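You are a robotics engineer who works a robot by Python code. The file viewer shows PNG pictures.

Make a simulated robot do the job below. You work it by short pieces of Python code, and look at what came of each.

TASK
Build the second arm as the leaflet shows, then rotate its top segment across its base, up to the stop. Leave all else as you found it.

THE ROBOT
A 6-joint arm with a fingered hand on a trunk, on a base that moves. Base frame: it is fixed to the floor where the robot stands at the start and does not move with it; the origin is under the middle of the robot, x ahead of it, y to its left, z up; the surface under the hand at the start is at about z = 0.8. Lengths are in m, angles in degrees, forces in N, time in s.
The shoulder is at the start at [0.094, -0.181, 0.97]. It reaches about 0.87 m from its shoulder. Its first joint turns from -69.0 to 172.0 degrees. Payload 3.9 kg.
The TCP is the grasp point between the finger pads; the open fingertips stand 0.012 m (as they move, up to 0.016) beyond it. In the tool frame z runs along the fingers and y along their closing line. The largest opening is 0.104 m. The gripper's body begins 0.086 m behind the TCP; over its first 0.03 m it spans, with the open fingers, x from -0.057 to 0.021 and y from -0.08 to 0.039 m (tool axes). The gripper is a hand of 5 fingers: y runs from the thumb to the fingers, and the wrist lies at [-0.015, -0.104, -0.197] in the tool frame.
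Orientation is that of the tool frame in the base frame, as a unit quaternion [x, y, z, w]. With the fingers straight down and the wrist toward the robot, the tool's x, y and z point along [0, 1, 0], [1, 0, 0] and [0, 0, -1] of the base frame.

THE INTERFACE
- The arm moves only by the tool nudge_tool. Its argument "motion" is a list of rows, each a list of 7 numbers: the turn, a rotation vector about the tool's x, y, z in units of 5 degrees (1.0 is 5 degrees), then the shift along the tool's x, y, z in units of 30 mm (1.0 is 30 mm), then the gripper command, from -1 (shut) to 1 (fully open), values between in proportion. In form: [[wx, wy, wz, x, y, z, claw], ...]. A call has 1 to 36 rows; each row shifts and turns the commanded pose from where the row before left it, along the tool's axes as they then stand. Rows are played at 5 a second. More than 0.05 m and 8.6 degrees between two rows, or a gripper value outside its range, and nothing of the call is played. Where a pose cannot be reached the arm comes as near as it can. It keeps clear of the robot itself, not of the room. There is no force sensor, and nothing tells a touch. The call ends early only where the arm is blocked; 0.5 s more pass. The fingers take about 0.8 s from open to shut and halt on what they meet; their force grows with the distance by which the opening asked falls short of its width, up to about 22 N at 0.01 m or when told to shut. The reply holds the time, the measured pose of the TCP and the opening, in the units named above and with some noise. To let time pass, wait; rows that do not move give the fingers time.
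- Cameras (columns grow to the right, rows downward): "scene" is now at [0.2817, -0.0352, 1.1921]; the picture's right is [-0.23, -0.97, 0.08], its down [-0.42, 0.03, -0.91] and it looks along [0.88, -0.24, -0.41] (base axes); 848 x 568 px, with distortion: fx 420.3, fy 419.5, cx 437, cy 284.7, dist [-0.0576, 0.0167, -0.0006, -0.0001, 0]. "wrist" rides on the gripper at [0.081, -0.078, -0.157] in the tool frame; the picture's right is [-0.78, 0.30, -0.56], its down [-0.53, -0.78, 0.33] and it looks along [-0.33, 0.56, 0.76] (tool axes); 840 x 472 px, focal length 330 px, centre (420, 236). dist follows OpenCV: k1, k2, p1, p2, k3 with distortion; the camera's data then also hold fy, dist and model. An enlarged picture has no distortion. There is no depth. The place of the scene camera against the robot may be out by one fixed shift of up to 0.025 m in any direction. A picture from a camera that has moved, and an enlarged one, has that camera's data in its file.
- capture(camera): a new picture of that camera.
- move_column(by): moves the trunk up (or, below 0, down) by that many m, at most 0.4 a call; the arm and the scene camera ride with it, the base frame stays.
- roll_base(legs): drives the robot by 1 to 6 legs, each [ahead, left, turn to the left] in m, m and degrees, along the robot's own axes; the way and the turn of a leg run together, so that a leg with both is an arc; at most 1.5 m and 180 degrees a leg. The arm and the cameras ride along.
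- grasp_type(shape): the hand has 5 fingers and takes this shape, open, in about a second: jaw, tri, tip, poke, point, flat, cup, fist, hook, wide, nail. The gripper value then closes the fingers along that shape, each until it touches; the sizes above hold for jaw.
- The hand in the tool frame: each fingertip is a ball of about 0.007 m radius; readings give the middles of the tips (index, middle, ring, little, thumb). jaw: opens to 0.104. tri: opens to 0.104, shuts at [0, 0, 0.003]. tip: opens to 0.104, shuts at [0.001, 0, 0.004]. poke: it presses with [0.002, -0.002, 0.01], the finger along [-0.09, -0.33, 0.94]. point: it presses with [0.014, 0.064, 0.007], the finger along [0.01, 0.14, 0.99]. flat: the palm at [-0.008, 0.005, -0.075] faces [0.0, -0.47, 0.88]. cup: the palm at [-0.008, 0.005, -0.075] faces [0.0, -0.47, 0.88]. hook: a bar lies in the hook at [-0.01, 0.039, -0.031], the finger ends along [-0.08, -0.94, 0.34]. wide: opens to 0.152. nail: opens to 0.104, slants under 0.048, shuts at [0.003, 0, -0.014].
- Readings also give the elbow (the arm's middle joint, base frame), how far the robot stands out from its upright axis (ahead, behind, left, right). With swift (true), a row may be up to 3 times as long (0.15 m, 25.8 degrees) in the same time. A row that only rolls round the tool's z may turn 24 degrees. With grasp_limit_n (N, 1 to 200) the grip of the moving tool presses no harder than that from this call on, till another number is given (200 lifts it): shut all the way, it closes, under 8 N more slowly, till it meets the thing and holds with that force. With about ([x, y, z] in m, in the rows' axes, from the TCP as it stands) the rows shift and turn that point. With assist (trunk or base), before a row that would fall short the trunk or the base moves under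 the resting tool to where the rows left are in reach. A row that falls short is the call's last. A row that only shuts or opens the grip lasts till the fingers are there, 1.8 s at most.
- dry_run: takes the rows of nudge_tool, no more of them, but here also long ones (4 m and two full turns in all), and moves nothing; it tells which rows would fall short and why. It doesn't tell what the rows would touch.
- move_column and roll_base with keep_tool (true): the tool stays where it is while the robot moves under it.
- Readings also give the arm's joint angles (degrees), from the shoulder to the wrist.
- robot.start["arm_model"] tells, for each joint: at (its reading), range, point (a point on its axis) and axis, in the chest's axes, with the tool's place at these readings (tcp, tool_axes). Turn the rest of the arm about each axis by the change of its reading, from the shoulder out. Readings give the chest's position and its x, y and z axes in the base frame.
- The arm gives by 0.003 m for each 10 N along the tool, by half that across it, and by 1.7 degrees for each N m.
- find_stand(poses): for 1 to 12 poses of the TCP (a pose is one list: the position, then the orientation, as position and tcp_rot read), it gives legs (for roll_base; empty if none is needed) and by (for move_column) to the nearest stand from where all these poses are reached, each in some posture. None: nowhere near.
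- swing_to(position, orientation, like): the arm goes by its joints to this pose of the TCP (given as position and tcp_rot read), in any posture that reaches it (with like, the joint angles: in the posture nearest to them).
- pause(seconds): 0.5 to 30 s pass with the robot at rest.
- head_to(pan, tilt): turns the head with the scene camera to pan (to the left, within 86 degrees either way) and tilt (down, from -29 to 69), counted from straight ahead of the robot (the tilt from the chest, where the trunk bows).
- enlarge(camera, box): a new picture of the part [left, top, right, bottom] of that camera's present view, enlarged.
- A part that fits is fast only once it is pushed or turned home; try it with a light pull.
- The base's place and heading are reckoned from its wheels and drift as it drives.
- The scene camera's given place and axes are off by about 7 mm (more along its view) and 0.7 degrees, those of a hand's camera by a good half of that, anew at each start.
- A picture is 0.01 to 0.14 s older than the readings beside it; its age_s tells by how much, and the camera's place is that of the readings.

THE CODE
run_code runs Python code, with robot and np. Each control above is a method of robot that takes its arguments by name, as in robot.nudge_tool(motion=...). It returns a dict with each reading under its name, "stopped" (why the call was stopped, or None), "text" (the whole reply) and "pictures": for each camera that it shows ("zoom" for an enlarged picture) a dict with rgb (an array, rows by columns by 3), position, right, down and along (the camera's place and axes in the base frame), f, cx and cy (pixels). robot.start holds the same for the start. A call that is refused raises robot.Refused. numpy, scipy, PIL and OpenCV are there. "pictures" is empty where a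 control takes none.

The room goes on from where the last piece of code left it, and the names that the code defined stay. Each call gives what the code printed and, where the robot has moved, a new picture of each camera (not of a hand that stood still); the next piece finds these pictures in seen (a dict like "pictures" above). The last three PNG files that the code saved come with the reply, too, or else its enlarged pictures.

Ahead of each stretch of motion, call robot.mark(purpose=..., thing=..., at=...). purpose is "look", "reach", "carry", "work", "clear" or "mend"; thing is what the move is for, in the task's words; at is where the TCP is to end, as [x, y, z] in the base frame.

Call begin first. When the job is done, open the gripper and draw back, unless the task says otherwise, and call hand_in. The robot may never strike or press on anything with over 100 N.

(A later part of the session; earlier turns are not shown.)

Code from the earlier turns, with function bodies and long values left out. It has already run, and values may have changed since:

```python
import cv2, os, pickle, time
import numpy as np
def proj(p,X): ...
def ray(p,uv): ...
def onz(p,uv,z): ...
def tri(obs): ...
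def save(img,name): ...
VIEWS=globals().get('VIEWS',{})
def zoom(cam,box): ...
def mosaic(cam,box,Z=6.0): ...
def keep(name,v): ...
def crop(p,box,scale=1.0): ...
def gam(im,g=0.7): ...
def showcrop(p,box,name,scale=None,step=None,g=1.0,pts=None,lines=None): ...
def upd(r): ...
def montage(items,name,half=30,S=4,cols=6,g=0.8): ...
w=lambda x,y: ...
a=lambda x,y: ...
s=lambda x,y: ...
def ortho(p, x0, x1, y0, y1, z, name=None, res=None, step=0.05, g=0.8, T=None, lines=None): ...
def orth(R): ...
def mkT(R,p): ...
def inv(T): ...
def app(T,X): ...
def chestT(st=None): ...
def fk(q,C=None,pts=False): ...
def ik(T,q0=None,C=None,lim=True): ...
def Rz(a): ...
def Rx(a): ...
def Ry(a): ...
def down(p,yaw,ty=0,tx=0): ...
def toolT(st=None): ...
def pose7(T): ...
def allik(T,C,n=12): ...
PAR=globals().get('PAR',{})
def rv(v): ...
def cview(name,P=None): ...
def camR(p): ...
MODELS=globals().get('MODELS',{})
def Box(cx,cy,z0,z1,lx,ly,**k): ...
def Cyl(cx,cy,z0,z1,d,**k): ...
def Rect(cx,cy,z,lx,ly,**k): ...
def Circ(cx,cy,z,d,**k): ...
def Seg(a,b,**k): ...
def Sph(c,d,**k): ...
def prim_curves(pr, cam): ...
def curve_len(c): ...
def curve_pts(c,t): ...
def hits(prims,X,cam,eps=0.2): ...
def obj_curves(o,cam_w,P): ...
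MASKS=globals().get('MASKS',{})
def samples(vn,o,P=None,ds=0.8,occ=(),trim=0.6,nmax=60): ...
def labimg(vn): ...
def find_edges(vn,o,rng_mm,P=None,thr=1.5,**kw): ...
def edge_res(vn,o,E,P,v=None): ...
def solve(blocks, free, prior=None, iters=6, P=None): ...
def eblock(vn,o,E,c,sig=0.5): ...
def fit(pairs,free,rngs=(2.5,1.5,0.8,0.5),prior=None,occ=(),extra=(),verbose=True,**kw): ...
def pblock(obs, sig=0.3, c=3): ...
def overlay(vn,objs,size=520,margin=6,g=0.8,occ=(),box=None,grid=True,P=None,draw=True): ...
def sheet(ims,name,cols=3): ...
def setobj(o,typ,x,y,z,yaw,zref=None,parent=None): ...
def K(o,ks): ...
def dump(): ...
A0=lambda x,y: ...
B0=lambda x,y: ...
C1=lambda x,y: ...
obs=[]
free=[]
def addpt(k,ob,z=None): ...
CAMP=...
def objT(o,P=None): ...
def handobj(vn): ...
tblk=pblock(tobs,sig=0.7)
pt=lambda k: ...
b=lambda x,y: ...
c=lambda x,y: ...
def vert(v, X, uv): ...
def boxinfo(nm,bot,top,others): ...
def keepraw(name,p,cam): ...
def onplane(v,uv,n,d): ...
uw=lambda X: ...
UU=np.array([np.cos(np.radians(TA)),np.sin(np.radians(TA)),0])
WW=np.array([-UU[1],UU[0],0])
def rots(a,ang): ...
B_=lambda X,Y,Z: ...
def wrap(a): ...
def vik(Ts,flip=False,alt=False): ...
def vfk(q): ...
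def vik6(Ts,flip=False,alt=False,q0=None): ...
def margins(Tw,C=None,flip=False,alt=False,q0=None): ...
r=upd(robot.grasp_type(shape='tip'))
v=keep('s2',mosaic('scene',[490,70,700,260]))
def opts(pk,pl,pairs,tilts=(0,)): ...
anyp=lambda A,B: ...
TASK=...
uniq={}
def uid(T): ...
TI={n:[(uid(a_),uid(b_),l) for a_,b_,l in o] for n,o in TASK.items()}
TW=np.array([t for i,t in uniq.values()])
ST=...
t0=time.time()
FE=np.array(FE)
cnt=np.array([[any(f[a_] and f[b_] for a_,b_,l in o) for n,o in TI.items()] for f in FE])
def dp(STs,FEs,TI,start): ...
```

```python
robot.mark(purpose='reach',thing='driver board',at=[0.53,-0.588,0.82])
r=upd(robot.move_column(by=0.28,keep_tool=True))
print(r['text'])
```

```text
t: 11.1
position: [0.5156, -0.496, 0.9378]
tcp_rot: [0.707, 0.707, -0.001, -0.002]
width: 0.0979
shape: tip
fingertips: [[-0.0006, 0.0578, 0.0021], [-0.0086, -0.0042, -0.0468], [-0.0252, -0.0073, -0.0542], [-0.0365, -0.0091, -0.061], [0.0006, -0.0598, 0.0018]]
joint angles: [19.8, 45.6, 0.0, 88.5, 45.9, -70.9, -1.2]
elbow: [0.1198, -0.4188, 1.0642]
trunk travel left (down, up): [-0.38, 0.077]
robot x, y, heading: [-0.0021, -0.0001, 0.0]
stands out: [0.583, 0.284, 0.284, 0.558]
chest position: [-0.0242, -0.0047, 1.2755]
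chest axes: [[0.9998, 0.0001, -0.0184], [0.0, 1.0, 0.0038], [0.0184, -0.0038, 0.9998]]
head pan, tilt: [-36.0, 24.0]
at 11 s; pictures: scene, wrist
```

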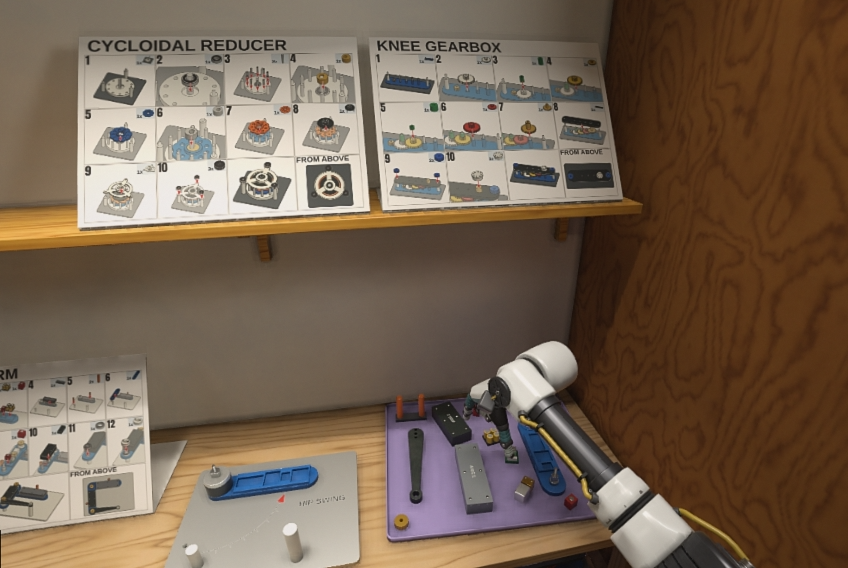

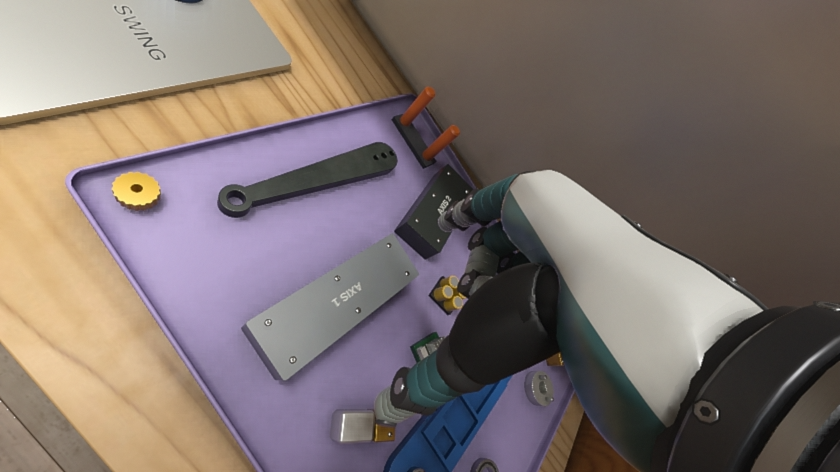

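```python
keep('s3',mosaic('scene',[160,380,610,568]))
keepraw('r3',seen['scene'],'scene')
CH0=inv(mkT(np.eye(3),[-0.0021,0,0]))@chestT()
ST=[(ub,wb,hd,0.0) for ub in (0.04,0.08,0.12,0.16,0.195) for wb in np.arange(-0.2,0.46,0.033).round(3) for hd in range(-45,31,7)]
FE=[]; MG=[]
for ub,wb,hd,dz in ST:
    C=mkT(Rz(hd),ub*UU+wb*WW)@CH0; q,m,wall,E,W=margins(TW,C); FE.append((m>3)&(wall>0.008))
FE=np.array(FE)
tot,out=dp(ST,FE,TI,(0,0,0,0)); print(tot)
for o in out: print('  ',*o)
v=VIEWS['s3']; showcrop(v,[0,0,v['rgb'].shape[1],v['rgb'].shape[0]],'a.png',g=0.8,scale=0.45)
```

```text
8.769311854530265
   drvN (49, 65, 0) [0.16, 0.031, 11.0, 0.0] 
   mot1 (25, -25, -35) [0.16, 0.031, 11.0, 0.0] [0.12, 0.097, 11.0, 0.0]
   caps (-17.5, -25, 0) [0.12, 0.097, 11.0, 0.0] 
   red1 (-52.7, -25, 0) [0.12, 0.097, 11.0, 0.0] 
   grey (60, -25, 0) [0.12, 0.097, 11.0, 0.0] 
   pin1 (-25, -25, 0) [0.12, 0.097, 11.0, 0.0] 
   pin2 (-25, 10, 0) [0.12, 0.097, 11.0, 0.0] 
   link (-118, -115, 0) [0.12, 0.097, 11.0, 0.0] 
   washer (-25, -25, 0) [0.16, 0.064, 18.0, 0.0] 
   nutL (-30, -25, 0) [0.16, 0.064, 18.0, 0.0] 
   drvF (-89, -25, 8) [0.16, 0.064, 18.0, 0.0] 
   mot2 (-165, 65, 0) [0.16, 0.196, -3.0, 0.0] 
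   red2 (-93, 65, -15) [0.16, 0.196, -3.0, 0.0] 
   black (-100.6, 65, 0) [0.16, 0.196, -3.0, 0.0] 
   bear (-70, 45, 0) [0.16, 0.196, -3.0, 0.0] [0.08, -0.101, 25.0, 0.0]
   hub (-110, 101, 0) [0.08, -0.101, 25.0, 0.0] 
   arm (-120, -25, 0) [0.08, -0.101, 25.0, 0.0] 
   bush (-25, 10, 0) [0.08, -0.101, 25.0, 0.0] [0.04, -0.035, 4.0, 0.0]
   nutR (-70, 60, 0) [0.04, -0.035, 4.0, 0.0]
at 19 s; pictures: a.png
```

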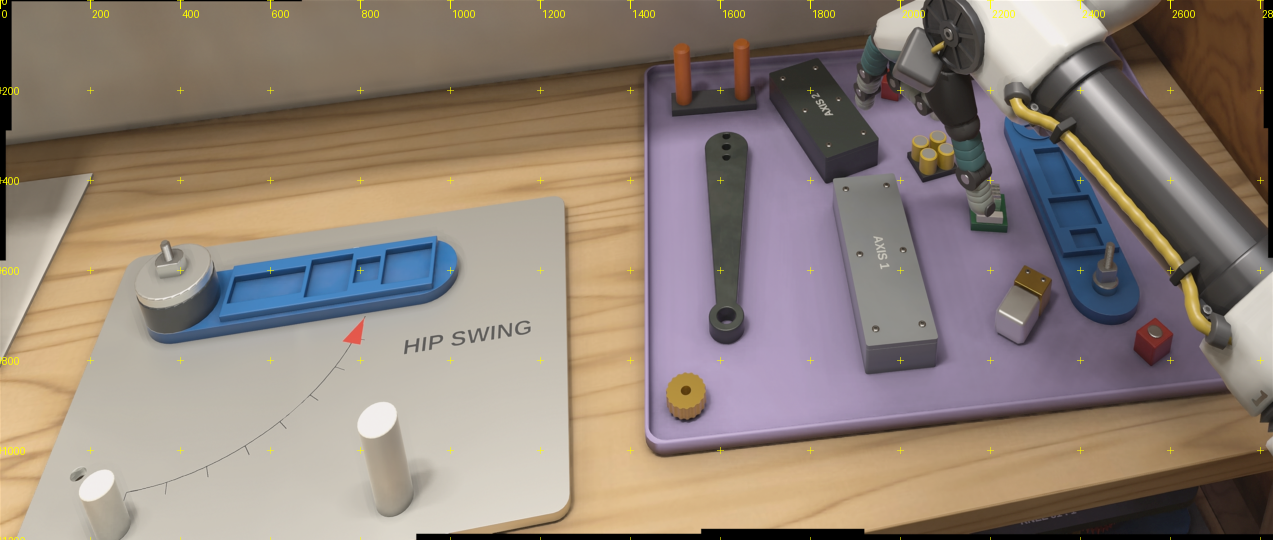

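```python
lib11=r'''
def stadium(x0,x1,r,z0,z1,**k):
    return [Box((x0+x1)/2,0,z0,z1,x1-x0,2*r,edges=False),Cyl(x0,0,z0,z1,2*r,arc=(90,270),vert=False),Cyl(x1,0,z0,z1,2*r,arc=(-90,90),vert=False)]+[Seg((x0,s*r,z),(x1,s*r,z)) for s in (1,-1) for z in (z0,z1)]
def Dshape(cx,z,d,flat,ang):
    a=np.degrees(np.arccos(min(flat/(d/2),0.999))); R=Rz(ang)[:2,:2]; h=d/2*np.sin(np.radians(a))
    p1=R@[flat,h]+[cx,0]; p2=R@[flat,-h]+[cx,0]
    return [Circ(cx,0,z,d,arc=(ang+a,ang+360-a)),Seg((*p1,z),(*p2,z))]
def m_plate(P):
    x0,x1,y0,y1=P['b.x0'],P['b.x1'],P['b.y0'],P['b.y1']; c=13
    return [Seg((x0+c,y0,0),(x1-c,y0,0)),Seg((x0+c,y1,0),(x1-c,y1,0)),Seg((x0,y0+c,0),(x0,y1-c,0)),Seg((x1,y0+c,0),(x1,y1-c,0)),
      Cyl(P['b.spx'],P['b.spy'],0,P['b.sph'],P['b.spd']),Cyl(P['b.tpx'],P['b.tpy'],0,P['b.tph'],P['b.tpd'])]
def m_low(P):
    hf=P['b.hf']
    return stadium(0,P['b.xe'],P['b.r'],0,P['b.hb'])+[Box(P['b.fx'],0,P['b.hb'],hf,P['b.fl'],P['b.fw'],bot=False,vert=False),Cyl(0,0,P['b.hb'],P['b.h2'],P['b.d1'],edges=False)]+[Rect(P['b.p%dx'%i],0,hf,P['b.p%dl'%i],P['b.p%dw'%i]) for i in (1,2,3,4)]
def m_hip(P):
    return [Cyl(0,0,P['b.hb'],P['b.h1'],P['b.d1'],top=False,bot=False),Cyl(0,0,P['b.h1'],P['b.h2'],P['b.d2'],bot=False),Cyl(0,0,P['b.h2'],P['b.h3'],P['b.d3'],edges=False),Cyl(0,0,P['b.h3'],P['b.h4'],P['b.d4'],bot=False,top=False),Circ(0,0,P['b.h4'],P['b.d4']-1)]+Dshape(0,P['b.h3'],P['b.d3'],P['b.flat'],-90+P['b.da'])
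def m_cover(t):
    def f(P):
        h=P[t+'.h']
        return [Box(0,0,0,h,P[t+'.l'],P[t+'.w'])]+[Circ(i*P[t+'.sx'],j*P[t+'.sy'],h+P['scr.h'],P['scr.d']) for i in (-1,0,1) for j in (-1,1)]
    return f
def m_red(P): return [Box(0,0,0,P['red.h'],P['red.l'],P['red.w']),Circ(0,0,P['red.h']+P['red.kh'],P['red.d'])]
def m_drv(P):
    h=P['drv.h']
    return [Box(0,0,0,h,P['drv.l'],P['drv.w']),Box(0,P['drv.sy'],h,P['drv.sh'],P['drv.sl'],P['drv.sw'],bot=False),Box(0,P['drv.cy'],h,P['drv.ch'],P['drv.cl'],P['drv.cw'])]
def m_caps(P):
    h=P['cap.h']; o=[Box(0,0,0,h,P['cap.l'],P['cap.w'])]
    for i in (-1,1):
        for j in (-1,1): o+=[Cyl(i*P['cap.sx'],j*P['cap.sy'],h,P['cap.H']-0.6,P['cap.d'],top=False),Circ(i*P['cap.sx'],j*P['cap.sy'],P['cap.H'],P['cap.dt'])]
    return o
def m_mot(t):
    def f(P):
        L,w,h,bl=P[t+'.l'],P[t+'.w'],P[t+'.h'],P[t+'.bl']  # brass at -x
        return [Box(-L/2+bl/2,0,0,h,bl,w),Box(bl/2,0,0,h-0.6,L-bl-1,w-1,edges=False)]+[Circ(-L/2+P[t+'.sx'],j*P[t+'.sy'],h+0.3,P[t+'.sd']) for j in (-1,1)]
    return f
def m_nut(P): return [Cyl(0,0,0,P['nut.h'],P['nut.d']),Circ(0,0,P['nut.h'],P['nut.di'])]
def m_wash(P): return [Cyl(0,0,0,P['wa.h'],P['wa.d']),Circ(0,0,P['wa.h'],P['wa.di'])]
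def m_bear(P): return [Cyl(0,0,0,P['be.h'],P['be.d']),Circ(0,0,P['be.h'],P['be.di'])]
def m_bush(P): return [Cyl(0,0,0,P['bu.h0'],P['bu.d0'],top=False),Cyl(0,0,P['bu.h0'],P['bu.h'],P['bu.d']),Circ(0,0,P['bu.h'],P['bu.di'])]
def m_pin(P): return [Cyl(0,0,0,P['pin.h']-1.5,P['pin.d'],top=False),Circ(0,0,P['pin.h'],P['pin.dt'])]
def m_hub(P):
    h=P['hu.h']
    return [Cyl(0,0,0,h,P['hu.d'])]+Dshape(0,h,P['hu.di'],P['hu.flat'],0)+[Cyl(0,j*P['hu.s'],h,P['hu.H'],P['hu.pd'],top=False) for j in (-1,1)]+[Circ(0,j*P['hu.s'],P['hu.H'],P['hu.pd']-0.6) for j in (-1,1)]
def m_arm(P):
    h=P['ar.h']; L=P['ar.L']; r0=P['ar.r0']; w1=P['ar.w1']; x1=L-np.sqrt(max((P['ar.d']/2)**2-w1**2,1))
    return [Cyl(0,0,0,h,2*r0,arc=(90,270),vert=False),Cyl(L,0,0,h,P['ar.d'],arc=(-140,140),vert=False),Circ(L,0,h,P['ar.di']),Circ(0,0,h,P['ar.dc']),Circ(-P['ar.s'],0,h,P['ar.dp']),Circ(P['ar.s'],0,h,P['ar.dp'])]+[Seg((0,s*r0,z),(x1,s*w1,z)) for s in (1,-1) for z in (0,h)]+[Box((i+.5)*x1/12,0,0,h,x1/12+0.5,2*(r0+(w1-r0)*(i+1)/12),edges=False) for i in range(12)]
def m_link(P):
    hb,hf,L=P['l.hb'],P['l.hf'],P['l.L']
    return stadium(0,L,P['l.r'],0,hb)+[Box(P['l.fx'],0,hb,hf,P['l.fl'],P['l.fw'],bot=False,vert=False),Circ(0,0,P['l.bh'],P['l.bd'])]+Dshape(0,P['l.bh'],P['l.di'],P['l.flat'],0)+[Rect(P['l.p%dx'%i],0,hf,P['l.p%dl'%i],P['l.p%dw'%i]) for i in (1,2,3)]+m_elb(P,L)
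def m_elb(P,L):
    return [Cyl(L,0,P['l.hb'],P['l.h2'],P['l.d2']),Cyl(L,0,P['l.h2'],P['l.h3'],P['l.d3'],edges=False),Cyl(L,0,P['l.h3'],P['l.h4'],P['b.d4'],top=False,bot=False),Circ(L,0,P['l.h4'],P['b.d4']-1)]+Dshape(L,P['l.h3'],P['l.d3'],P['l.fl3'],P['l.da'])
MODELS.update(plate=m_plate,low=m_low,hip=m_hip,grey=m_cover('gc'),black=m_cover('kc'),red=m_red,drv=m_drv,caps=m_caps,mot1=m_mot('m1'),mot2=m_mot('m2'),nut=m_nut,wash=m_wash,bear=m_bear,bush=m_bush,pin=m_pin,hub=m_hub,arm=m_arm,link=m_link,none=lambda P:[])
'''
open('lib11.py','w').write(lib11); exec(lib11)
# s3 points
S3=lambda x,y:np.array([x,y])/0.45
for k,uv in {'g1':(875.5,328.5),'g2':(922,324),'g3':(859.5,254),'g4':(903,250),'g5':(845.5,188.5),'g6':(887,185),'k1':(828.5,145.5),'nut':(685.7,390.5),'h2':(726,147),'sp':(97,485),'tp':(377.5,420),'f1':(233,266),'f2':(437,236),'f3':(436,283),'f4':(222,316)}.items():
    zk={'g':'zg','k':'zk','f':'zf'}.get(k[0],'p'+k+'.z')
    obs.append(('s3',S3(*uv),None,lambda P,k=k,zk=zk:(P['p'+k+'.x'],P['p'+k+'.y'],P[zk])))
blk=pblock(obs)
print(np.round(blk[0](PAR)[0][-30:],1))
sd=solve([blk,tblk],free+list(CAMP),CAMP,iters=15)
print({k:(round(float(PAR[k]),2),round(float(sd[k]),2)) for k in list(CAMP)+['zg','zk','zf','zp','psp.z','ptp.z','pnut.z','ph2.z']})
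print(blk[0](PAR)[0].std(),np.round(blk[0](PAR)[0][-30:],1), np.round(tblk[0](PAR)[0],2))
```

```text
[ 1.1 -0.2  1.2 -0.5  1.1 -0.4  1.2 -0.6  1.1 -0.1  0.5 -0.4  1.1 -1.2  0.9 -0.2  1.  -0.7  0.3  0.6  0.1  0.4  1.1 -0.1  0.5 -0.5 -2.3 -0.2 -1.5
  0.4]
{'w.tx': (-2.96, 0.78), 'w.ty': (-1.41, 0.83), 'w.tz': (0.95, 0.92), 'w.rx': (-0.04, 0.17), 'w.ry': (-0.4, 0.18), 'w.rz': (0.63, 0.13), 's.tx': (-1.23, 1.56), 's.ty': (-1.39, 2.02), 's.tz': (-9.85, 0.55), 's.rx': (0.86, 0.08), 's.ry': (-0.45, 0.13), 's.rz': (0.56, 0.03), 'sh.tx': (-6.56, 1.87), 'sh.ty': (-2.97, 1.28), 'sh.tz': (-4.75, 2.28), 'zg': (832.55, 0.58), 'zk': (832.76, 0.68), 'zf': (824.98, 0.89), 'zp': (811.37, 1.76), 'psp.z': (850.27, 1.48), 'ptp.z': (881.48, 1.31), 'pnut.z': (818.78, 0.77), 'ph2.z': (818.25, 0.76)}
0.23452032298708453 [ 0.1  0.1  0.1 -0.1  0.1  0.   0.1 -0.1  0.1  0.3 -0.4  0.1  0.1 -0.3  0.1  0.   0.2 -0.   0.3 -0.   0.1  0.1  0.8  0.   0.3 -0.2 -1.7 -0.2 -0.8
  0.2] [ 0.05 -0.16  0.81 -0.03 -0.4   0.73 -0.09  0.34 -0.26 -0.34 -0.03 -0.71 -0.65  0.01  0.41  0.35 -0.35  0.3  -0.22 -0.06  0.06  0.36]
at 19 s; pictures: none, as the robot has not moved
```

```python
obs=[o for o in obs[:-2]]; blk=pblock(obs); sd=solve([blk,tblk],free+list(CAMP),CAMP,iters=15)
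PAR['zt']=804.5
D0={'b.x0':-54,'b.x1':264,'b.y0':-191,'b.y1':57,'b.spx':0,'b.spy':-152,'b.sph':40,'b.spd':18,'b.tpx':160,'b.tpy':-165,'b.tph':70.5,'b.tpd':20,
'b.hf':14.3,'b.xe':162,'b.r':24,'b.hb':9,'b.fx':100.4,'b.fl':142.5,'b.fw':43,'b.p1x':56.2,'b.p1l':49,'b.p1w':22.5,'b.p2x':98.3,'b.p2l':29.1,'b.p2w':32.6,'b.p3x':124.5,'b.p3l':17.1,'b.p3w':20.3,'b.p4x':152.5,'b.p4l':33,'b.p4w':30.8,
'b.h1':33,'b.h2':40,'b.d1':47.5,'b.d2':46.5,'b.h3':51,'b.d3':18,'b.h4':66,'b.d4':6,'b.flat':6.5,'b.da':0,
'gc.h':27.3,'gc.l':147.5,'gc.w':48.3,'gc.sx':62,'gc.sy':16.1,'kc.h':27.3,'kc.l':110.3,'kc.w':48.3,'kc.sx':44,'kc.sy':16.1,'scr.h':0.4,'scr.d':5,
'red.h':18.5,'red.l':14.8,'red.w':18,'red.kh':0.6,'red.d':9,
'drv.h':7,'drv.l':27,'drv.w':30.5,'drv.sy':3,'drv.sh':19,'drv.sl':18,'drv.sw':15,'drv.cy':-10.5,'drv.ch':13,'drv.cl':20,'drv.cw':5,
'cap.h':5,'cap.l':31,'cap.w':28.5,'cap.sx':7.7,'cap.sy':6.8,'cap.H':22.5,'cap.d':13,'cap.dt':9.5,
'm2.l':44,'m2.w':20.5,'m2.h':21,'m2.bl':17,'m2.sx':4.5,'m2.sy':6,'m2.sd':3.5,'m1.l':47,'m1.w':20.5,'m1.h':21,'m1.bl':18,'m1.sx':4.5,'m1.sy':6,'m1.sd':3.5,
'nut.h':14,'nut.d':26,'nut.di':7,'wa.h':9,'wa.d':26,'wa.di':7,'be.h':8,'be.d':32,'be.di':19,'bu.h0':11,'bu.d0':12,'bu.h':19.5,'bu.d':18,'bu.di':8,'pin.h':55,'pin.d':13.5,'pin.dt':10,
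'hu.h':12,'hu.d':36,'hu.di':15,'hu.flat':5,'hu.s':11.7,'hu.H':21,'hu.pd':5,'ar.h':13.5,'ar.L':160,'ar.r0':17.5,'ar.w1':7,'ar.d':24,'ar.di':13,'ar.dc':7.5,'ar.dp':6.5,'ar.s':11.7,
'l.hb':10,'l.hf':15,'l.L':162,'l.r':24,'l.fx':82,'l.fl':105,'l.fw':43,'l.bh':12,'l.bd':36,'l.di':19.5,'l.flat':7,'l.p1x':55,'l.p1l':46,'l.p1w':22.5,'l.p2x':96,'l.p2l':29.1,'l.p2w':32.6,'l.p3x':122,'l.p3l':17.1,'l.p3w':20.3,
'l.h2':18,'l.d2':18,'l.h3':30,'l.d3':14,'l.h4':55,'l.fl3':4.5,'l.da':0}
PAR.update({k:float(x) for k,x in D0.items()})
d=pt('f3')-pt('f4')+pt('f2')-pt('f1'); yaw=np.degrees(np.arctan2(d[1],d[0])); fc=(pt('f1')+pt('f2')+pt('f3')+pt('f4'))/4
hx=fc-100.4*np.array([np.cos(np.radians(yaw)),np.sin(np.radians(yaw))])
setobj('base','plate',*hx,PAR['zf']-14.3,yaw); setobj('low','low',0,0,0,0,parent='base'); setobj('hip','hip',0,0,0,0,parent='base')
def ang(d): return np.degrees(np.arctan2(d[1],d[0]))
setobj('grey','grey',*(pt('g3')+pt('g4'))/2,0,ang(pt('g5')-pt('g1')),zref='zt'); setobj('black','black',*(pt('k3')+(pt('k2')-pt('k1'))/2),0,ang(pt('k5')-pt('k1')),zref='zt')
PAR['zt']=PAR['zg']-27.7
SV=['s0','s1','s3']
bfree=K('base','x y z yaw')+[k for k in D0 if k.startswith('b.') and k not in('b.fx','b.flat','b.da','b.d3','b.h3','b.h4','b.d4')]
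pri={k:(D0[k],2) for k in D0}
fit([(v,o) for v in SV for o in('base','low','hip')]+[('w0','base')],bfree,prior=pri,occ=('low','hip','base'))
sheet([overlay('s0',['low','hip'],size=1100,occ=('low','hip')),overlay('s3',['base','low','hip'],size=1100,occ=('low','hip','base'))],'m.png',cols=1)
```

```text
base.x=796.06(0.09) base.y=-60.34(0.03) base.z=809.82(0.06) base.yaw=-114.78(0.02) b.x0=-54.92(0.07) b.x1=264.21(0.06) b.y0=-190.09(0.08) b.y1=59.21(0.09) b.spx=-0.44(0.09) b.spy=-149.96(0.12) b.sph=40.44(0.14) b.spd=17.89(0.06) b.tpx=160.30(0.07) b.tpy=-163.02(0.11) b.tph=70.79(0.13) b.tpd=21.93(0.05) b.hf=15.47(0.06) b.xe=162.48(0.08) b.r=24.44(0.05) b.hb=9.50(0.05) b.fl=142.07(0.08) b.fw=43.17(0.09) b.p1x=56.68(0.05) b.p1l=49.02(0.09) b.p1w=23.29(0.11) b.p2x=98.60(0.05) b.p2l=29.20(0.07) b.p2w=33.10(0.13) b.p3x=124.59(0.05) b.p3l=17.07(0.09) b.p3w=21.13(0.16) b.p4x=152.51(0.05) b.p4l=33.08(0.07) b.p4w=31.07(0.13) b.h1=33.00(2.00) b.h2=41.52(0.09) b.d1=48.72(0.10) b.d2=47.17(0.12)
  res: s0/base n632 m0.07 s0/low n1067 m0.06 s0/hip n171 m0.25 s1/base n636 m0.09 s1/low n1037 m0.04 s1/hip n176 m0.20 s3/base n525 m0.12 s3/low n1069 m0.07 s3/hip n199 m0.24 w0/base n71 m0.01
at 19 s; pictures: m.png
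```

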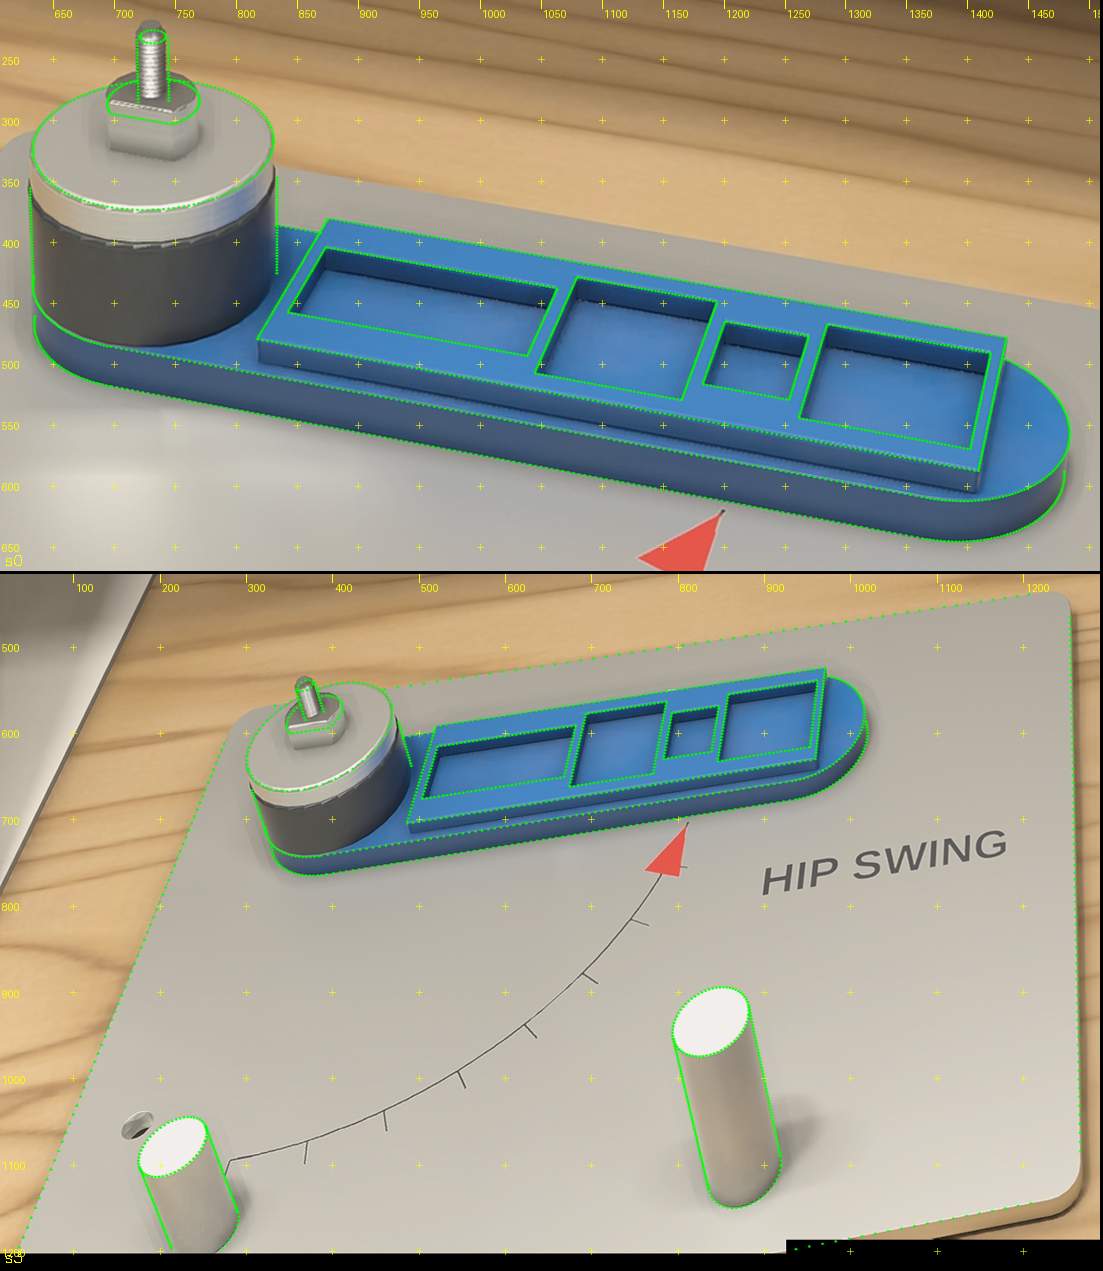

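```python
PAR['b.h3']=53.5; PAR['b.h4']=68.5
fit([(v,'hip') for v in SV],['b.h3','b.h4','b.d3','b.flat','b.da','b.d4'],prior=pri,rngs=(1,0.6,0.4))
v=cview('s1'); zt=PAR['zt']
def at(uv,h,vv=None): return onz(vv or v,np.array(uv,float),(PAR['zt']+h)*1e-3)[...,:2]*1e3
Q=at([b(240,272),b(291,285),b(280,313),b(227,301)],18.5); setobj('red1','red',*Q.mean(0),0,ang(Q[1]-Q[0]+Q[2]-Q[3]),zref='zt')
Q=at([c(697,556),c(756,603),c(703,623),c(643,576)],18.5); setobj('red2','red',*Q.mean(0),0,ang(Q[1]-Q[0]+Q[2]-Q[3]),zref='zt')
Q=at([b(533,318),b(608,369),b(675,358)],7); setobj('drvF','drv',*(Q[0]+Q[2])/2,0,ang(Q[1]-Q[0])-90,zref='zt')
Q=at([b(506,616),b(517,690),b(633,713)],7); setobj('drvN','drv',*(Q[0]+Q[2])/2,0,ang(Q[2]-Q[1]),zref='zt')
Q=at([b(303,492),b(355,557),b(464,554)],5); setobj('caps','caps',*(Q[0]+Q[2])/2,0,ang(Q[2]-Q[1]),zref='zt')
Q=at([c(279,361),c(367,407),c(340,443),c(249,397)],21); dd=Q[2]+Q[3]-Q[0]-Q[1]; print('brass',np.linalg.norm(dd)/2,np.linalg.norm(Q[1]-Q[0])); dd/=np.linalg.norm(dd); setobj('mot2','mot2',*((Q[0]+Q[1])/2+22*dd),0,ang(dd),zref='zt')
setobj('nutL','nut',*at(a(172.3,542.6),14),0,0,zref='zt'); setobj('nutR','nut',*at(c(936,614),14),0,0,zref='zt')
setobj('wash','wash',*at(b(390,300),9),0,0,zref='zt'); setobj('bush','bush',*at(b(407,366),19.5),0,0,zref='zt'); setobj('bear','bear',*at(c(646,327),8),0,0,zref='zt')
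Q=at([b(867,438),b(955,466)],21); setobj('hub','hub',*Q.mean(0),0,ang(Q[1]-Q[0])+90,zref='zt')
Q=at([a(231,274),a(235,465)],13.5); setobj('arm','arm',*Q[0],0,ang(Q[1]-Q[0]),zref='zt'); print('arm',np.linalg.norm(Q[1]-Q[0]))
Q=at([a(177,123),a(270,135)],64); setobj('pin1','pin',*Q[0],9,0,zref='zt'); setobj('pin2','pin',*Q[1],9,0,zref='zt')
Q0_=at(c(259,42),12); Q1_=at(c(524,437),18); setobj('link','link',*Q0_,0,ang(Q1_-Q0_),zref='zt'); print('link',np.linalg.norm(Q1_-Q0_))
Ti=inv(objT('link')); 
for nm,L in (('fr',[c(231,91),c(386,360),c(553,372)]),('p1',[c(269,99),c(352,108),c(425,221),c(330,222)]),('p2',[c(330,222),c(452,232),c(499,306)]),('p3',[c(401,308),c(480,314),c(512,360),c(428,354)])):
    print(nm,np.round(app(Ti,onz(v,np.array(L),(zt+15)*1e-3))[:,:2]*1e3,1).tolist())
TRAY=['grey','black','red1','red2','drvF','drvN','caps','mot2','nutL','nutR','wash','bush','bear','hub','arm','pin1','pin2','link']
sheet([overlay('s1',TRAY,size=1500,box=[2430,400,4250,1480],occ=TRAY)],'m.png')
```

```text
b.h3=53.32(0.11) b.h4=68.74(0.17) b.d3=17.03(0.16) b.flat=4.99(0.19) b.da=0.03(1.43) b.d4=5.21(0.12)
  res: s0/hip n210 m0.15 s1/hip n212 m0.13 s3/hip n237 m0.11
brass 17.69229297235766 20.46537385693551
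arm 161.22270738175905
link 164.23751207366197
fr [[30.9, -20.2], [137.3, -20.5], [135.9, 21.5]]
p1 [[32.7, -10.4], [32.6, 12.6], [80.4, 13.0], [85.0, -13.8]]
p2 [[85.0, -13.8], [83.9, 18.6], [112.4, 18.4]]
p3 [[117.0, -8.4], [116.3, 11.9], [132.9, 12.6], [133.6, -8.6]]
at 19 s; pictures: m.png
```

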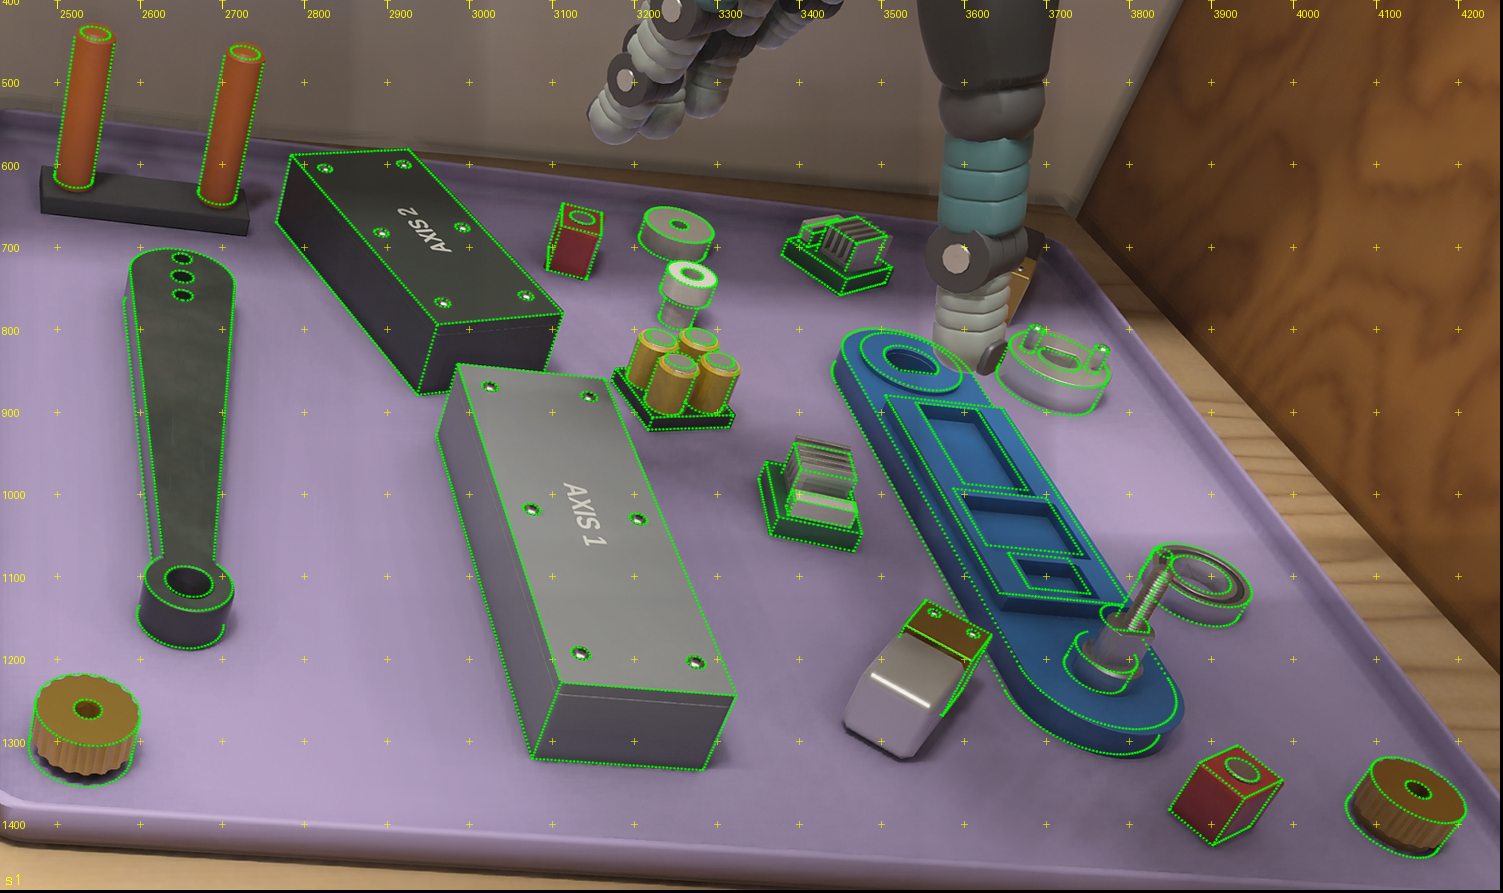

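```python
MASKS['w0']=[[w(*p) for p in [(762,380),(800,345),(925,298),(1100,370),(1100,837),(1010,660),(985,622),(850,695),(800,715),(760,738),(690,758),(662,735),(668,700),(715,645),(775,610),(800,560),(860,500),(950,462),(870,447),(835,440),(795,425)]]]
MASKS['s1']=[[b(*p) for p in [(700,0),(900,0),(860,320),(830,500),(760,505),(722,470),(712,330)]]]
MASKS['s0']=[[(3700,400),(3802,400),(3802,925),(3730,905),(3690,740)]]
MASKS['s3']=[[S3(*p) for p in [(850,105),(865,35),(880,0),(1273,0),(1273,470),(1185,340),(1150,270),(1060,155),(1005,115),(985,110),(1003,215),(975,220),(955,160),(940,125),(900,95)]]]
for k in ('p1','p2','p3'):
    for d_ in 'xlw': PAR['l.'+k+d_]=PAR['b.'+k+d_]
PAR.update({'l.fx':83.2,'l.fl':107,'link.yaw':PAR['link.yaw']+1.0,'l.L':163,'drv.sy':4,'drv.sw':16,'drv.cy':-11})
for k in D0:
    if k.startswith(('l.','drv.')): pri[k]=(PAR[k],1.5)
AV=['s0','s1','s3','w0']
groups=[(['grey'],'gc.'),(['black'],'kc.'),(['red1','red2'],'red.'),(['drvN','drvF'],'drv.'),(['caps'],'cap.'),(['mot2'],'m2.'),(['nutL','nutR'],'nut.'),(['wash'],'wa.'),(['bush'],'bu.'),(['bear'],'be.'),(['hub'],'hu.'),(['arm'],'ar.'),(['pin1','pin2'],'pin.'),(['link'],'l.')]
ROUND=('nutL','nutR','wash','bush','bear','pin1','pin2')
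allfree=[]
for os_,pre in groups:
    fr=[k for o in os_ for k in K(o,'x y' if o in ROUND else 'x y yaw')]+[k for k in D0 if k.startswith(pre) and k not in('m2.l',)]
    allfree+=fr
    fit([(v_,o) for v_ in AV for o in os_],fr,prior=pri,occ=TRAY,rngs=(2,1.2,0.8,0.5),verbose=False)
prs=[(v_,o) for v_ in AV for o in TRAY]+[(v_,o) for v_ in SV for o in('base','low','hip')]+[('w0','base')]
t0=time.time()
sd=fit(prs,allfree+bfree+['zt','scr.h','scr.d']+list(CAMP),prior={**pri,**CAMP},occ=TRAY+['low','hip'],rngs=(0.6,0.4),extra=[tblk],verbose=False); print(time.time()-t0)
def showp(pre): print(' '.join('%s=%.1f'%(k,PAR[k]) for k in PAR if k.startswith(pre) and not(k.endswith(('.rx','.ry')) and PAR[k]==0)))
print({k:(round(float(PAR[k]),2),round(float(sd[k]),2)) for k in list(CAMP)+['zt','base.z']})
for os_,pre in groups: showp((pre,)+tuple(o+'.' for o in os_))
dump()
sheet([overlay(vn,os_,size=380,occ=TRAY,margin=4,grid=False) for vn,os_ in (('s1',['drvN']),('s0',['drvN']),('s1',['drvF']),('s1',['caps']),('s1',['mot2']),('w0',['mot2']),('s1',['hub']),('w0',['hub']),('s1',['nutL']),('s1',['bear']),('s1',['bush']),('s1',['wash']))],'m.png',cols=4)
sheet([overlay(vn,os_,size=700,occ=TRAY,margin=4,grid=False) for vn,os_ in (('s1',['link']),('w0',['arm']))],'m2.png',cols=2)
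```

```text
25.2001371383667
{'w.tx': (-3.79, 0.35), 'w.ty': (-1.33, 0.25), 'w.tz': (0.84, 0.69), 'w.rx': (-0.04, 0.02), 'w.ry': (-0.16, 0.02), 'w.rz': (0.62, 0.01), 's.tx': (-0.33, 0.2), 's.ty': (-3.09, 0.27), 's.tz': (-10.04, 0.07), 's.rx': (0.97, 0.01), 's.ry': (-0.52, 0.02), 's.rz': (0.53, 0.0), 'sh.tx': (-8.74, 0.49), 'sh.ty': (-1.4, 0.56), 'sh.tz': (-6.63, 0.51), 'zt': (803.72, 0.44), 'base.z': (809.64, 0.45)}
gc.h=27.7 gc.l=147.8 gc.w=48.9 gc.sx=61.9 gc.sy=16.0 grey.x=533.6 grey.y=-480.3 grey.z=0.0 grey.yaw=-29.2
kc.h=27.5 kc.l=111.8 kc.w=48.9 kc.sx=44.1 kc.sy=16.0 black.x=680.5 black.y=-538.4 black.z=0.0 black.yaw=-10.6
red.h=18.2 red.l=15.5 red.w=19.3 red.kh=1.2 red.d=9.8 red1.x=680.5 red1.y=-617.5 red1.z=0.0 red1.yaw=-143.1 red2.x=379.5 red2.y=-593.7 red2.z=0.0 red2.yaw=178.3
drv.h=7.5 drv.l=27.8 drv.w=31.7 drv.sy=4.2 drv.sh=20.6 drv.sl=17.9 drv.sw=14.3 drv.cy=-12.0 drv.ch=14.5 drv.cl=19.7 drv.cw=5.9 drvF.x=641.9 drvF.y=-725.1 drvF.z=0.0 drvF.yaw=-273.0 drvN.x=530.3 drvN.y=-586.8 drvN.z=0.0 drvN.yaw=-130.8
cap.h=5.5 cap.l=31.7 cap.w=29.8 cap.sx=8.0 cap.sy=7.5 cap.H=22.2 cap.d=13.9 cap.dt=11.5 caps.x=595.1 caps.y=-588.0 caps.z=0.0 caps.yaw=-106.1
m2.l=44.0 m2.w=21.5 m2.h=21.3 m2.bl=17.3 m2.sx=5.3 m2.sy=5.9 m2.sd=1.4 mot2.x=451.6 mot2.y=-543.5 mot2.z=0.0 mot2.yaw=108.8
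nut.h=13.7 nut.d=25.6 nut.di=6.6 nutL.x=533.3 nutL.y=-314.1 nutL.z=0.0 nutL.yaw=0.0 nutR.x=353.0 nutR.y=-647.9 nutR.z=0.0 nutR.yaw=0.0
wa.h=7.6 wa.d=27.8 wa.di=6.7 wash.x=679.2 wash.y=-672.4 wash.z=0.0 wash.yaw=0.0
bu.h0=11.9 bu.d0=12.0 bu.h=19.5 bu.d=17.8 bu.di=7.9 bush.x=635.3 bush.y=-630.3 bush.z=0.0 bush.yaw=0.0
be.h=7.8 be.d=31.7 be.di=18.8 bear.x=448.0 bear.y=-684.6 bear.z=0.0 bear.yaw=0.0
hu.h=11.8 hu.d=37.6 hu.di=14.5 hu.flat=4.7 hu.s=11.9 hu.H=19.9 hu.pd=4.8 hub.x=552.7 hub.y=-745.4 hub.z=0.0 hub.yaw=-53.8
ar.h=13.0 ar.L=160.7 ar.r0=17.8 ar.w1=7.2 ar.d=24.5 ar.di=13.4 ar.dc=7.3 ar.dp=6.3 ar.s=12.0 arm.x=700.2 arm.y=-454.2 arm.z=0.0 arm.yaw=147.0
pin.h=54.4 pin.d=13.8 pin.dt=13.8 pin1.x=774.5 pin1.y=-458.0 pin1.z=9.0 pin1.yaw=0.0 pin2.x=749.3 pin2.y=-503.1 pin2.z=9.0 pin2.yaw=0.0
l.hb=9.6 l.hf=15.5 l.L=162.7 l.r=24.4 l.fx=84.2 l.fl=103.3 l.fw=43.1 l.bh=11.5 l.bd=35.5 l.di=18.5 l.flat=6.1 l.p1x=57.0 l.p1l=48.8 l.p1w=23.2 l.p2x=98.9 l.p2l=29.0 l.p2w=33.1 l.p3x=124.7 l.p3l=16.8 l.p3w=21.1 l.h2=16.9 l.d2=17.8 l.h3=29.0 l.d3=13.7 l.h4=56.0 l.fl3=4.5 l.da=-0.0 link.x=570.7 link.y=-681.3 link.z=0.0 link.yaw=150.8
at 19 s; pictures: m.png, m2.png
```

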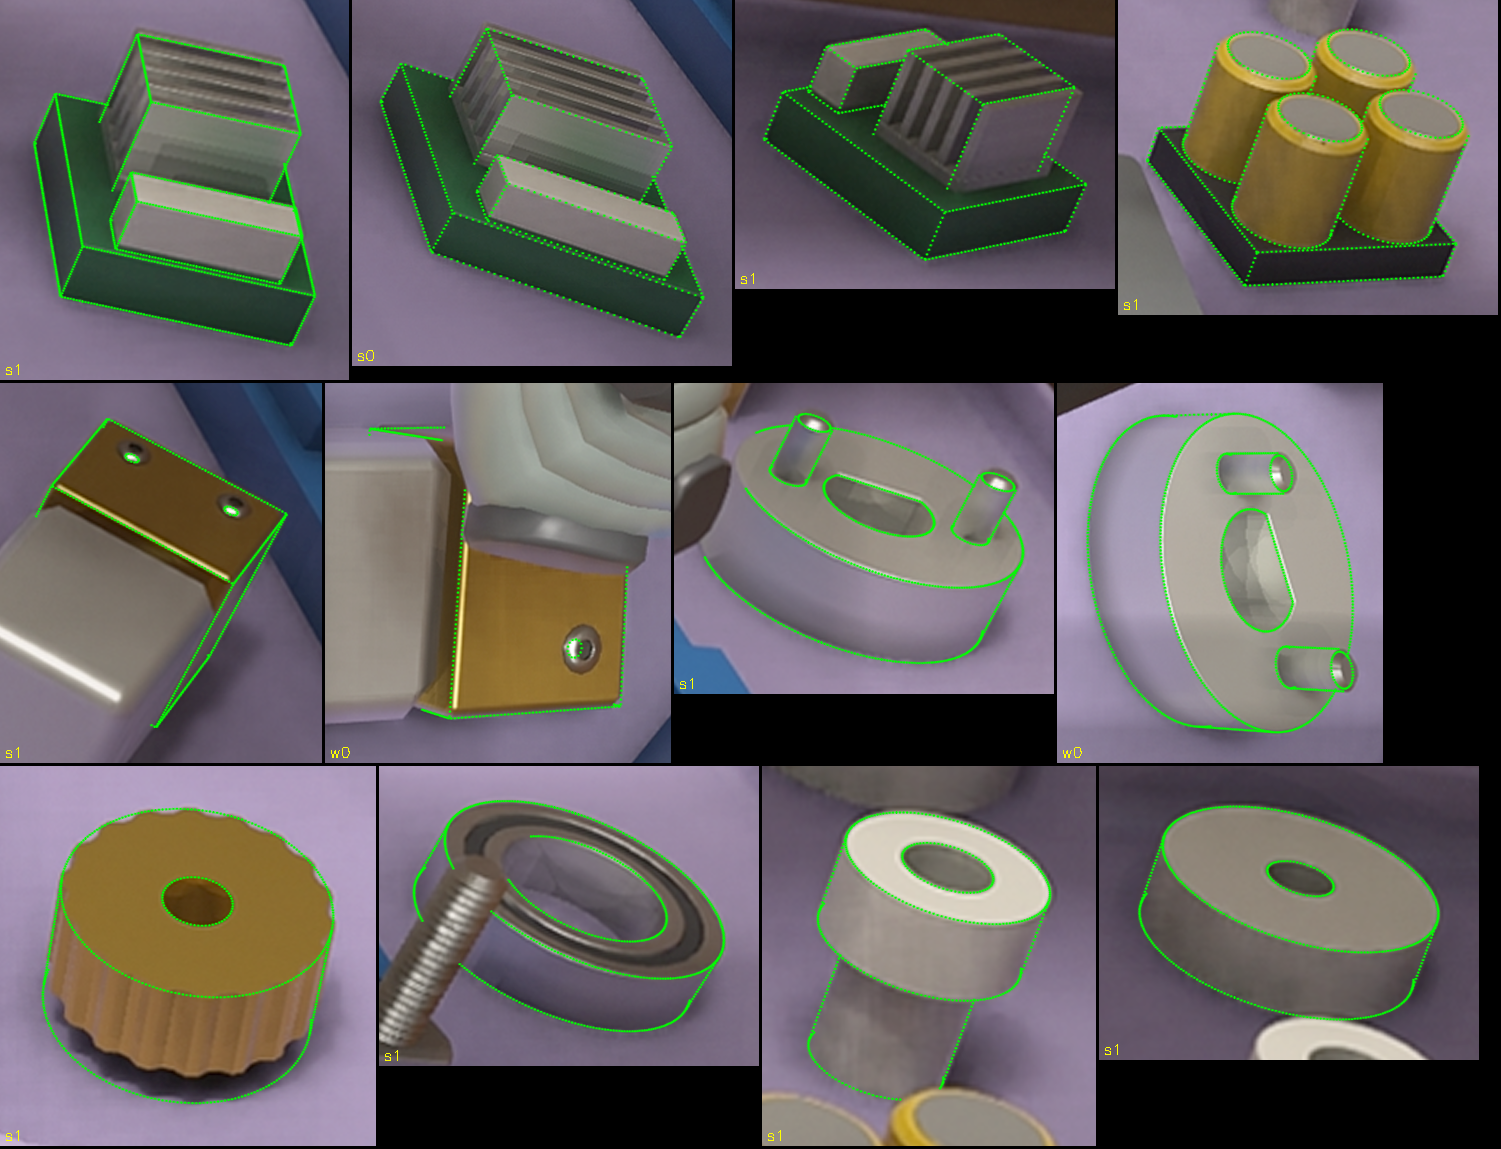

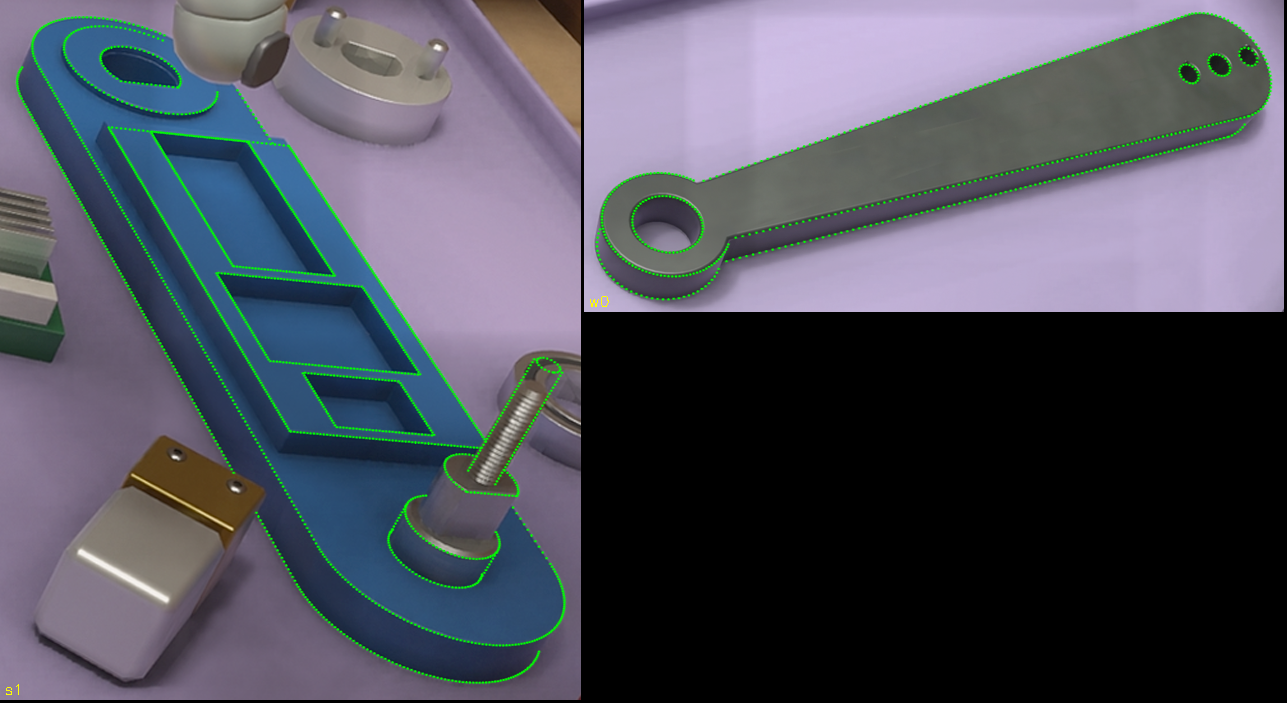

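```python
PAR.update({'l.fx':82.6,'l.fl':106.4,'l.h4':51.0,'m2.l':47.4,'m2.sd':3.6,'m2.sx':4.4,'m1.l':47.4,'m1.w':21.5,'m1.h':21.3,'m1.bl':17.3,'drv.sw':14.8,'drv.sy':4.45,'pin.dt':11})
PAR['mot2.x']+=1.7*np.cos(np.radians(108.8)); PAR['mot2.y']+=1.7*np.sin(np.radians(108.8))
setobj('mot1','mot1',596+23.7*np.cos(np.radians(-65)),-760.5+23.7*np.sin(np.radians(-65)),0,-65,zref='zt')
def OP(o,X=(0,0,0)): return app(objT(o),np.array(X,float)*1e-3)
def OY(o): T=objT(o); return ang(T[:2,0])
B_=lambda X,Y,Z:OP('base',(X,Y,Z))
def hov(T,h): T=T.copy(); T[2,3]+=h; return T
def best_stand(Ts,x0,ulim=0.195,hs=(0,0.05),n=400,verbose=True):
    Tw=np.array([hov(T,h) for T in Ts for h in hs]); rng=np.random.default_rng(1)
    def sc(x):
        C=mkT(Rz(x[2]),x[0]*UU+x[1]*WW)@CH0; q,m,wall,E,W=margins(Tw,C); s_=np.minimum(m,wall*700)
        return -np.log(np.exp(-s_/2).sum())*2,s_
    x=np.array(x0,float); b_,s_=sc(x)
    for i in range(n):
        y=x+rng.normal(size=3)*[0.04,0.05,7]*rng.choice([1,0.3,0.1]); y[0]=min(y[0],ulim)
        v_,s2=sc(y)
        if v_>b_: x,b_,s_=y,v_,s2
    if verbose: print(x.round(3),s_.reshape(len(Ts),-1).min(1).round(0))
    return x
G=dict(drvN=down(OP('drvN',(0,4,16)),49),PdrvN=down(B_(98,4,26),65),mot1=down(OP('mot1',(0,0,15)),25,ty=-35),Pmot1=down(B_(56,0,25),-25,ty=-35),
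 caps=down(OP('caps',(0,0,16)),-16),Pcaps=down(B_(152,0,26),-25),red1=down(OP('red1',(0,0,14)),-53),Pred1=down(B_(124,0,24),-25),grey=down(OP('grey',(0,0,20)),61),Pgrey=down(B_(100,0,30),-25),
 pin1=down(OP('pin1',(0,0,45)),-25),Ppin1=down(B_(109,33,45),-25),Ppin2=down(B_(-33,-110,45),20),link=down(OP('link',(85,0,10)),-119),Plink=down(B_(0,-85,52),-115))
for ks in ('drvN PdrvN mot1','drvN PdrvN mot1 Pmot1','drvN PdrvN mot1 Pmot1 caps Pcaps red1 Pred1 grey Pgrey pin1 Ppin1 Ppin2','Pmot1 caps Pcaps red1 Pred1 grey Pgrey pin1 Ppin1 Ppin2','Pmot1 caps Pcaps red1 Pred1 grey Pgrey pin1 Ppin1 Ppin2 link Plink'):
    print(ks); best_stand([G[k] for k in ks.split()],(0.15,0.06,11))
```

```text
drvN PdrvN mot1
[ 0.138 -0.024  5.748] [25. 23. 11.]
drvN PdrvN mot1 Pmot1
[0.171 0.034 6.141] [ 3. 23.  4.  1.]
drvN PdrvN mot1 Pmot1 caps Pcaps red1 Pred1 grey Pgrey pin1 Ppin1 Ppin2
[0.155 0.032 5.898] [15. 25. -9. -9. -1. 14. 49. 11.  2.  9. 44. 12. -7.]
Pmot1 caps Pcaps red1 Pred1 grey Pgrey pin1 Ppin1 Ppin2
[0.112 0.085 8.772] [11.  9. 27. 10. 24. 12. 21. 49. 25.  6.]
Pmot1 caps Pcaps red1 Pred1 grey Pgrey pin1 Ppin1 Ppin2 link Plink
[0.12  0.105 7.338] [10. 11. 27.  7. 24. 13. 21. 51. 25.  5. 24.  0.]
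at 19 s; pictures: none, as the robot has not moved
```

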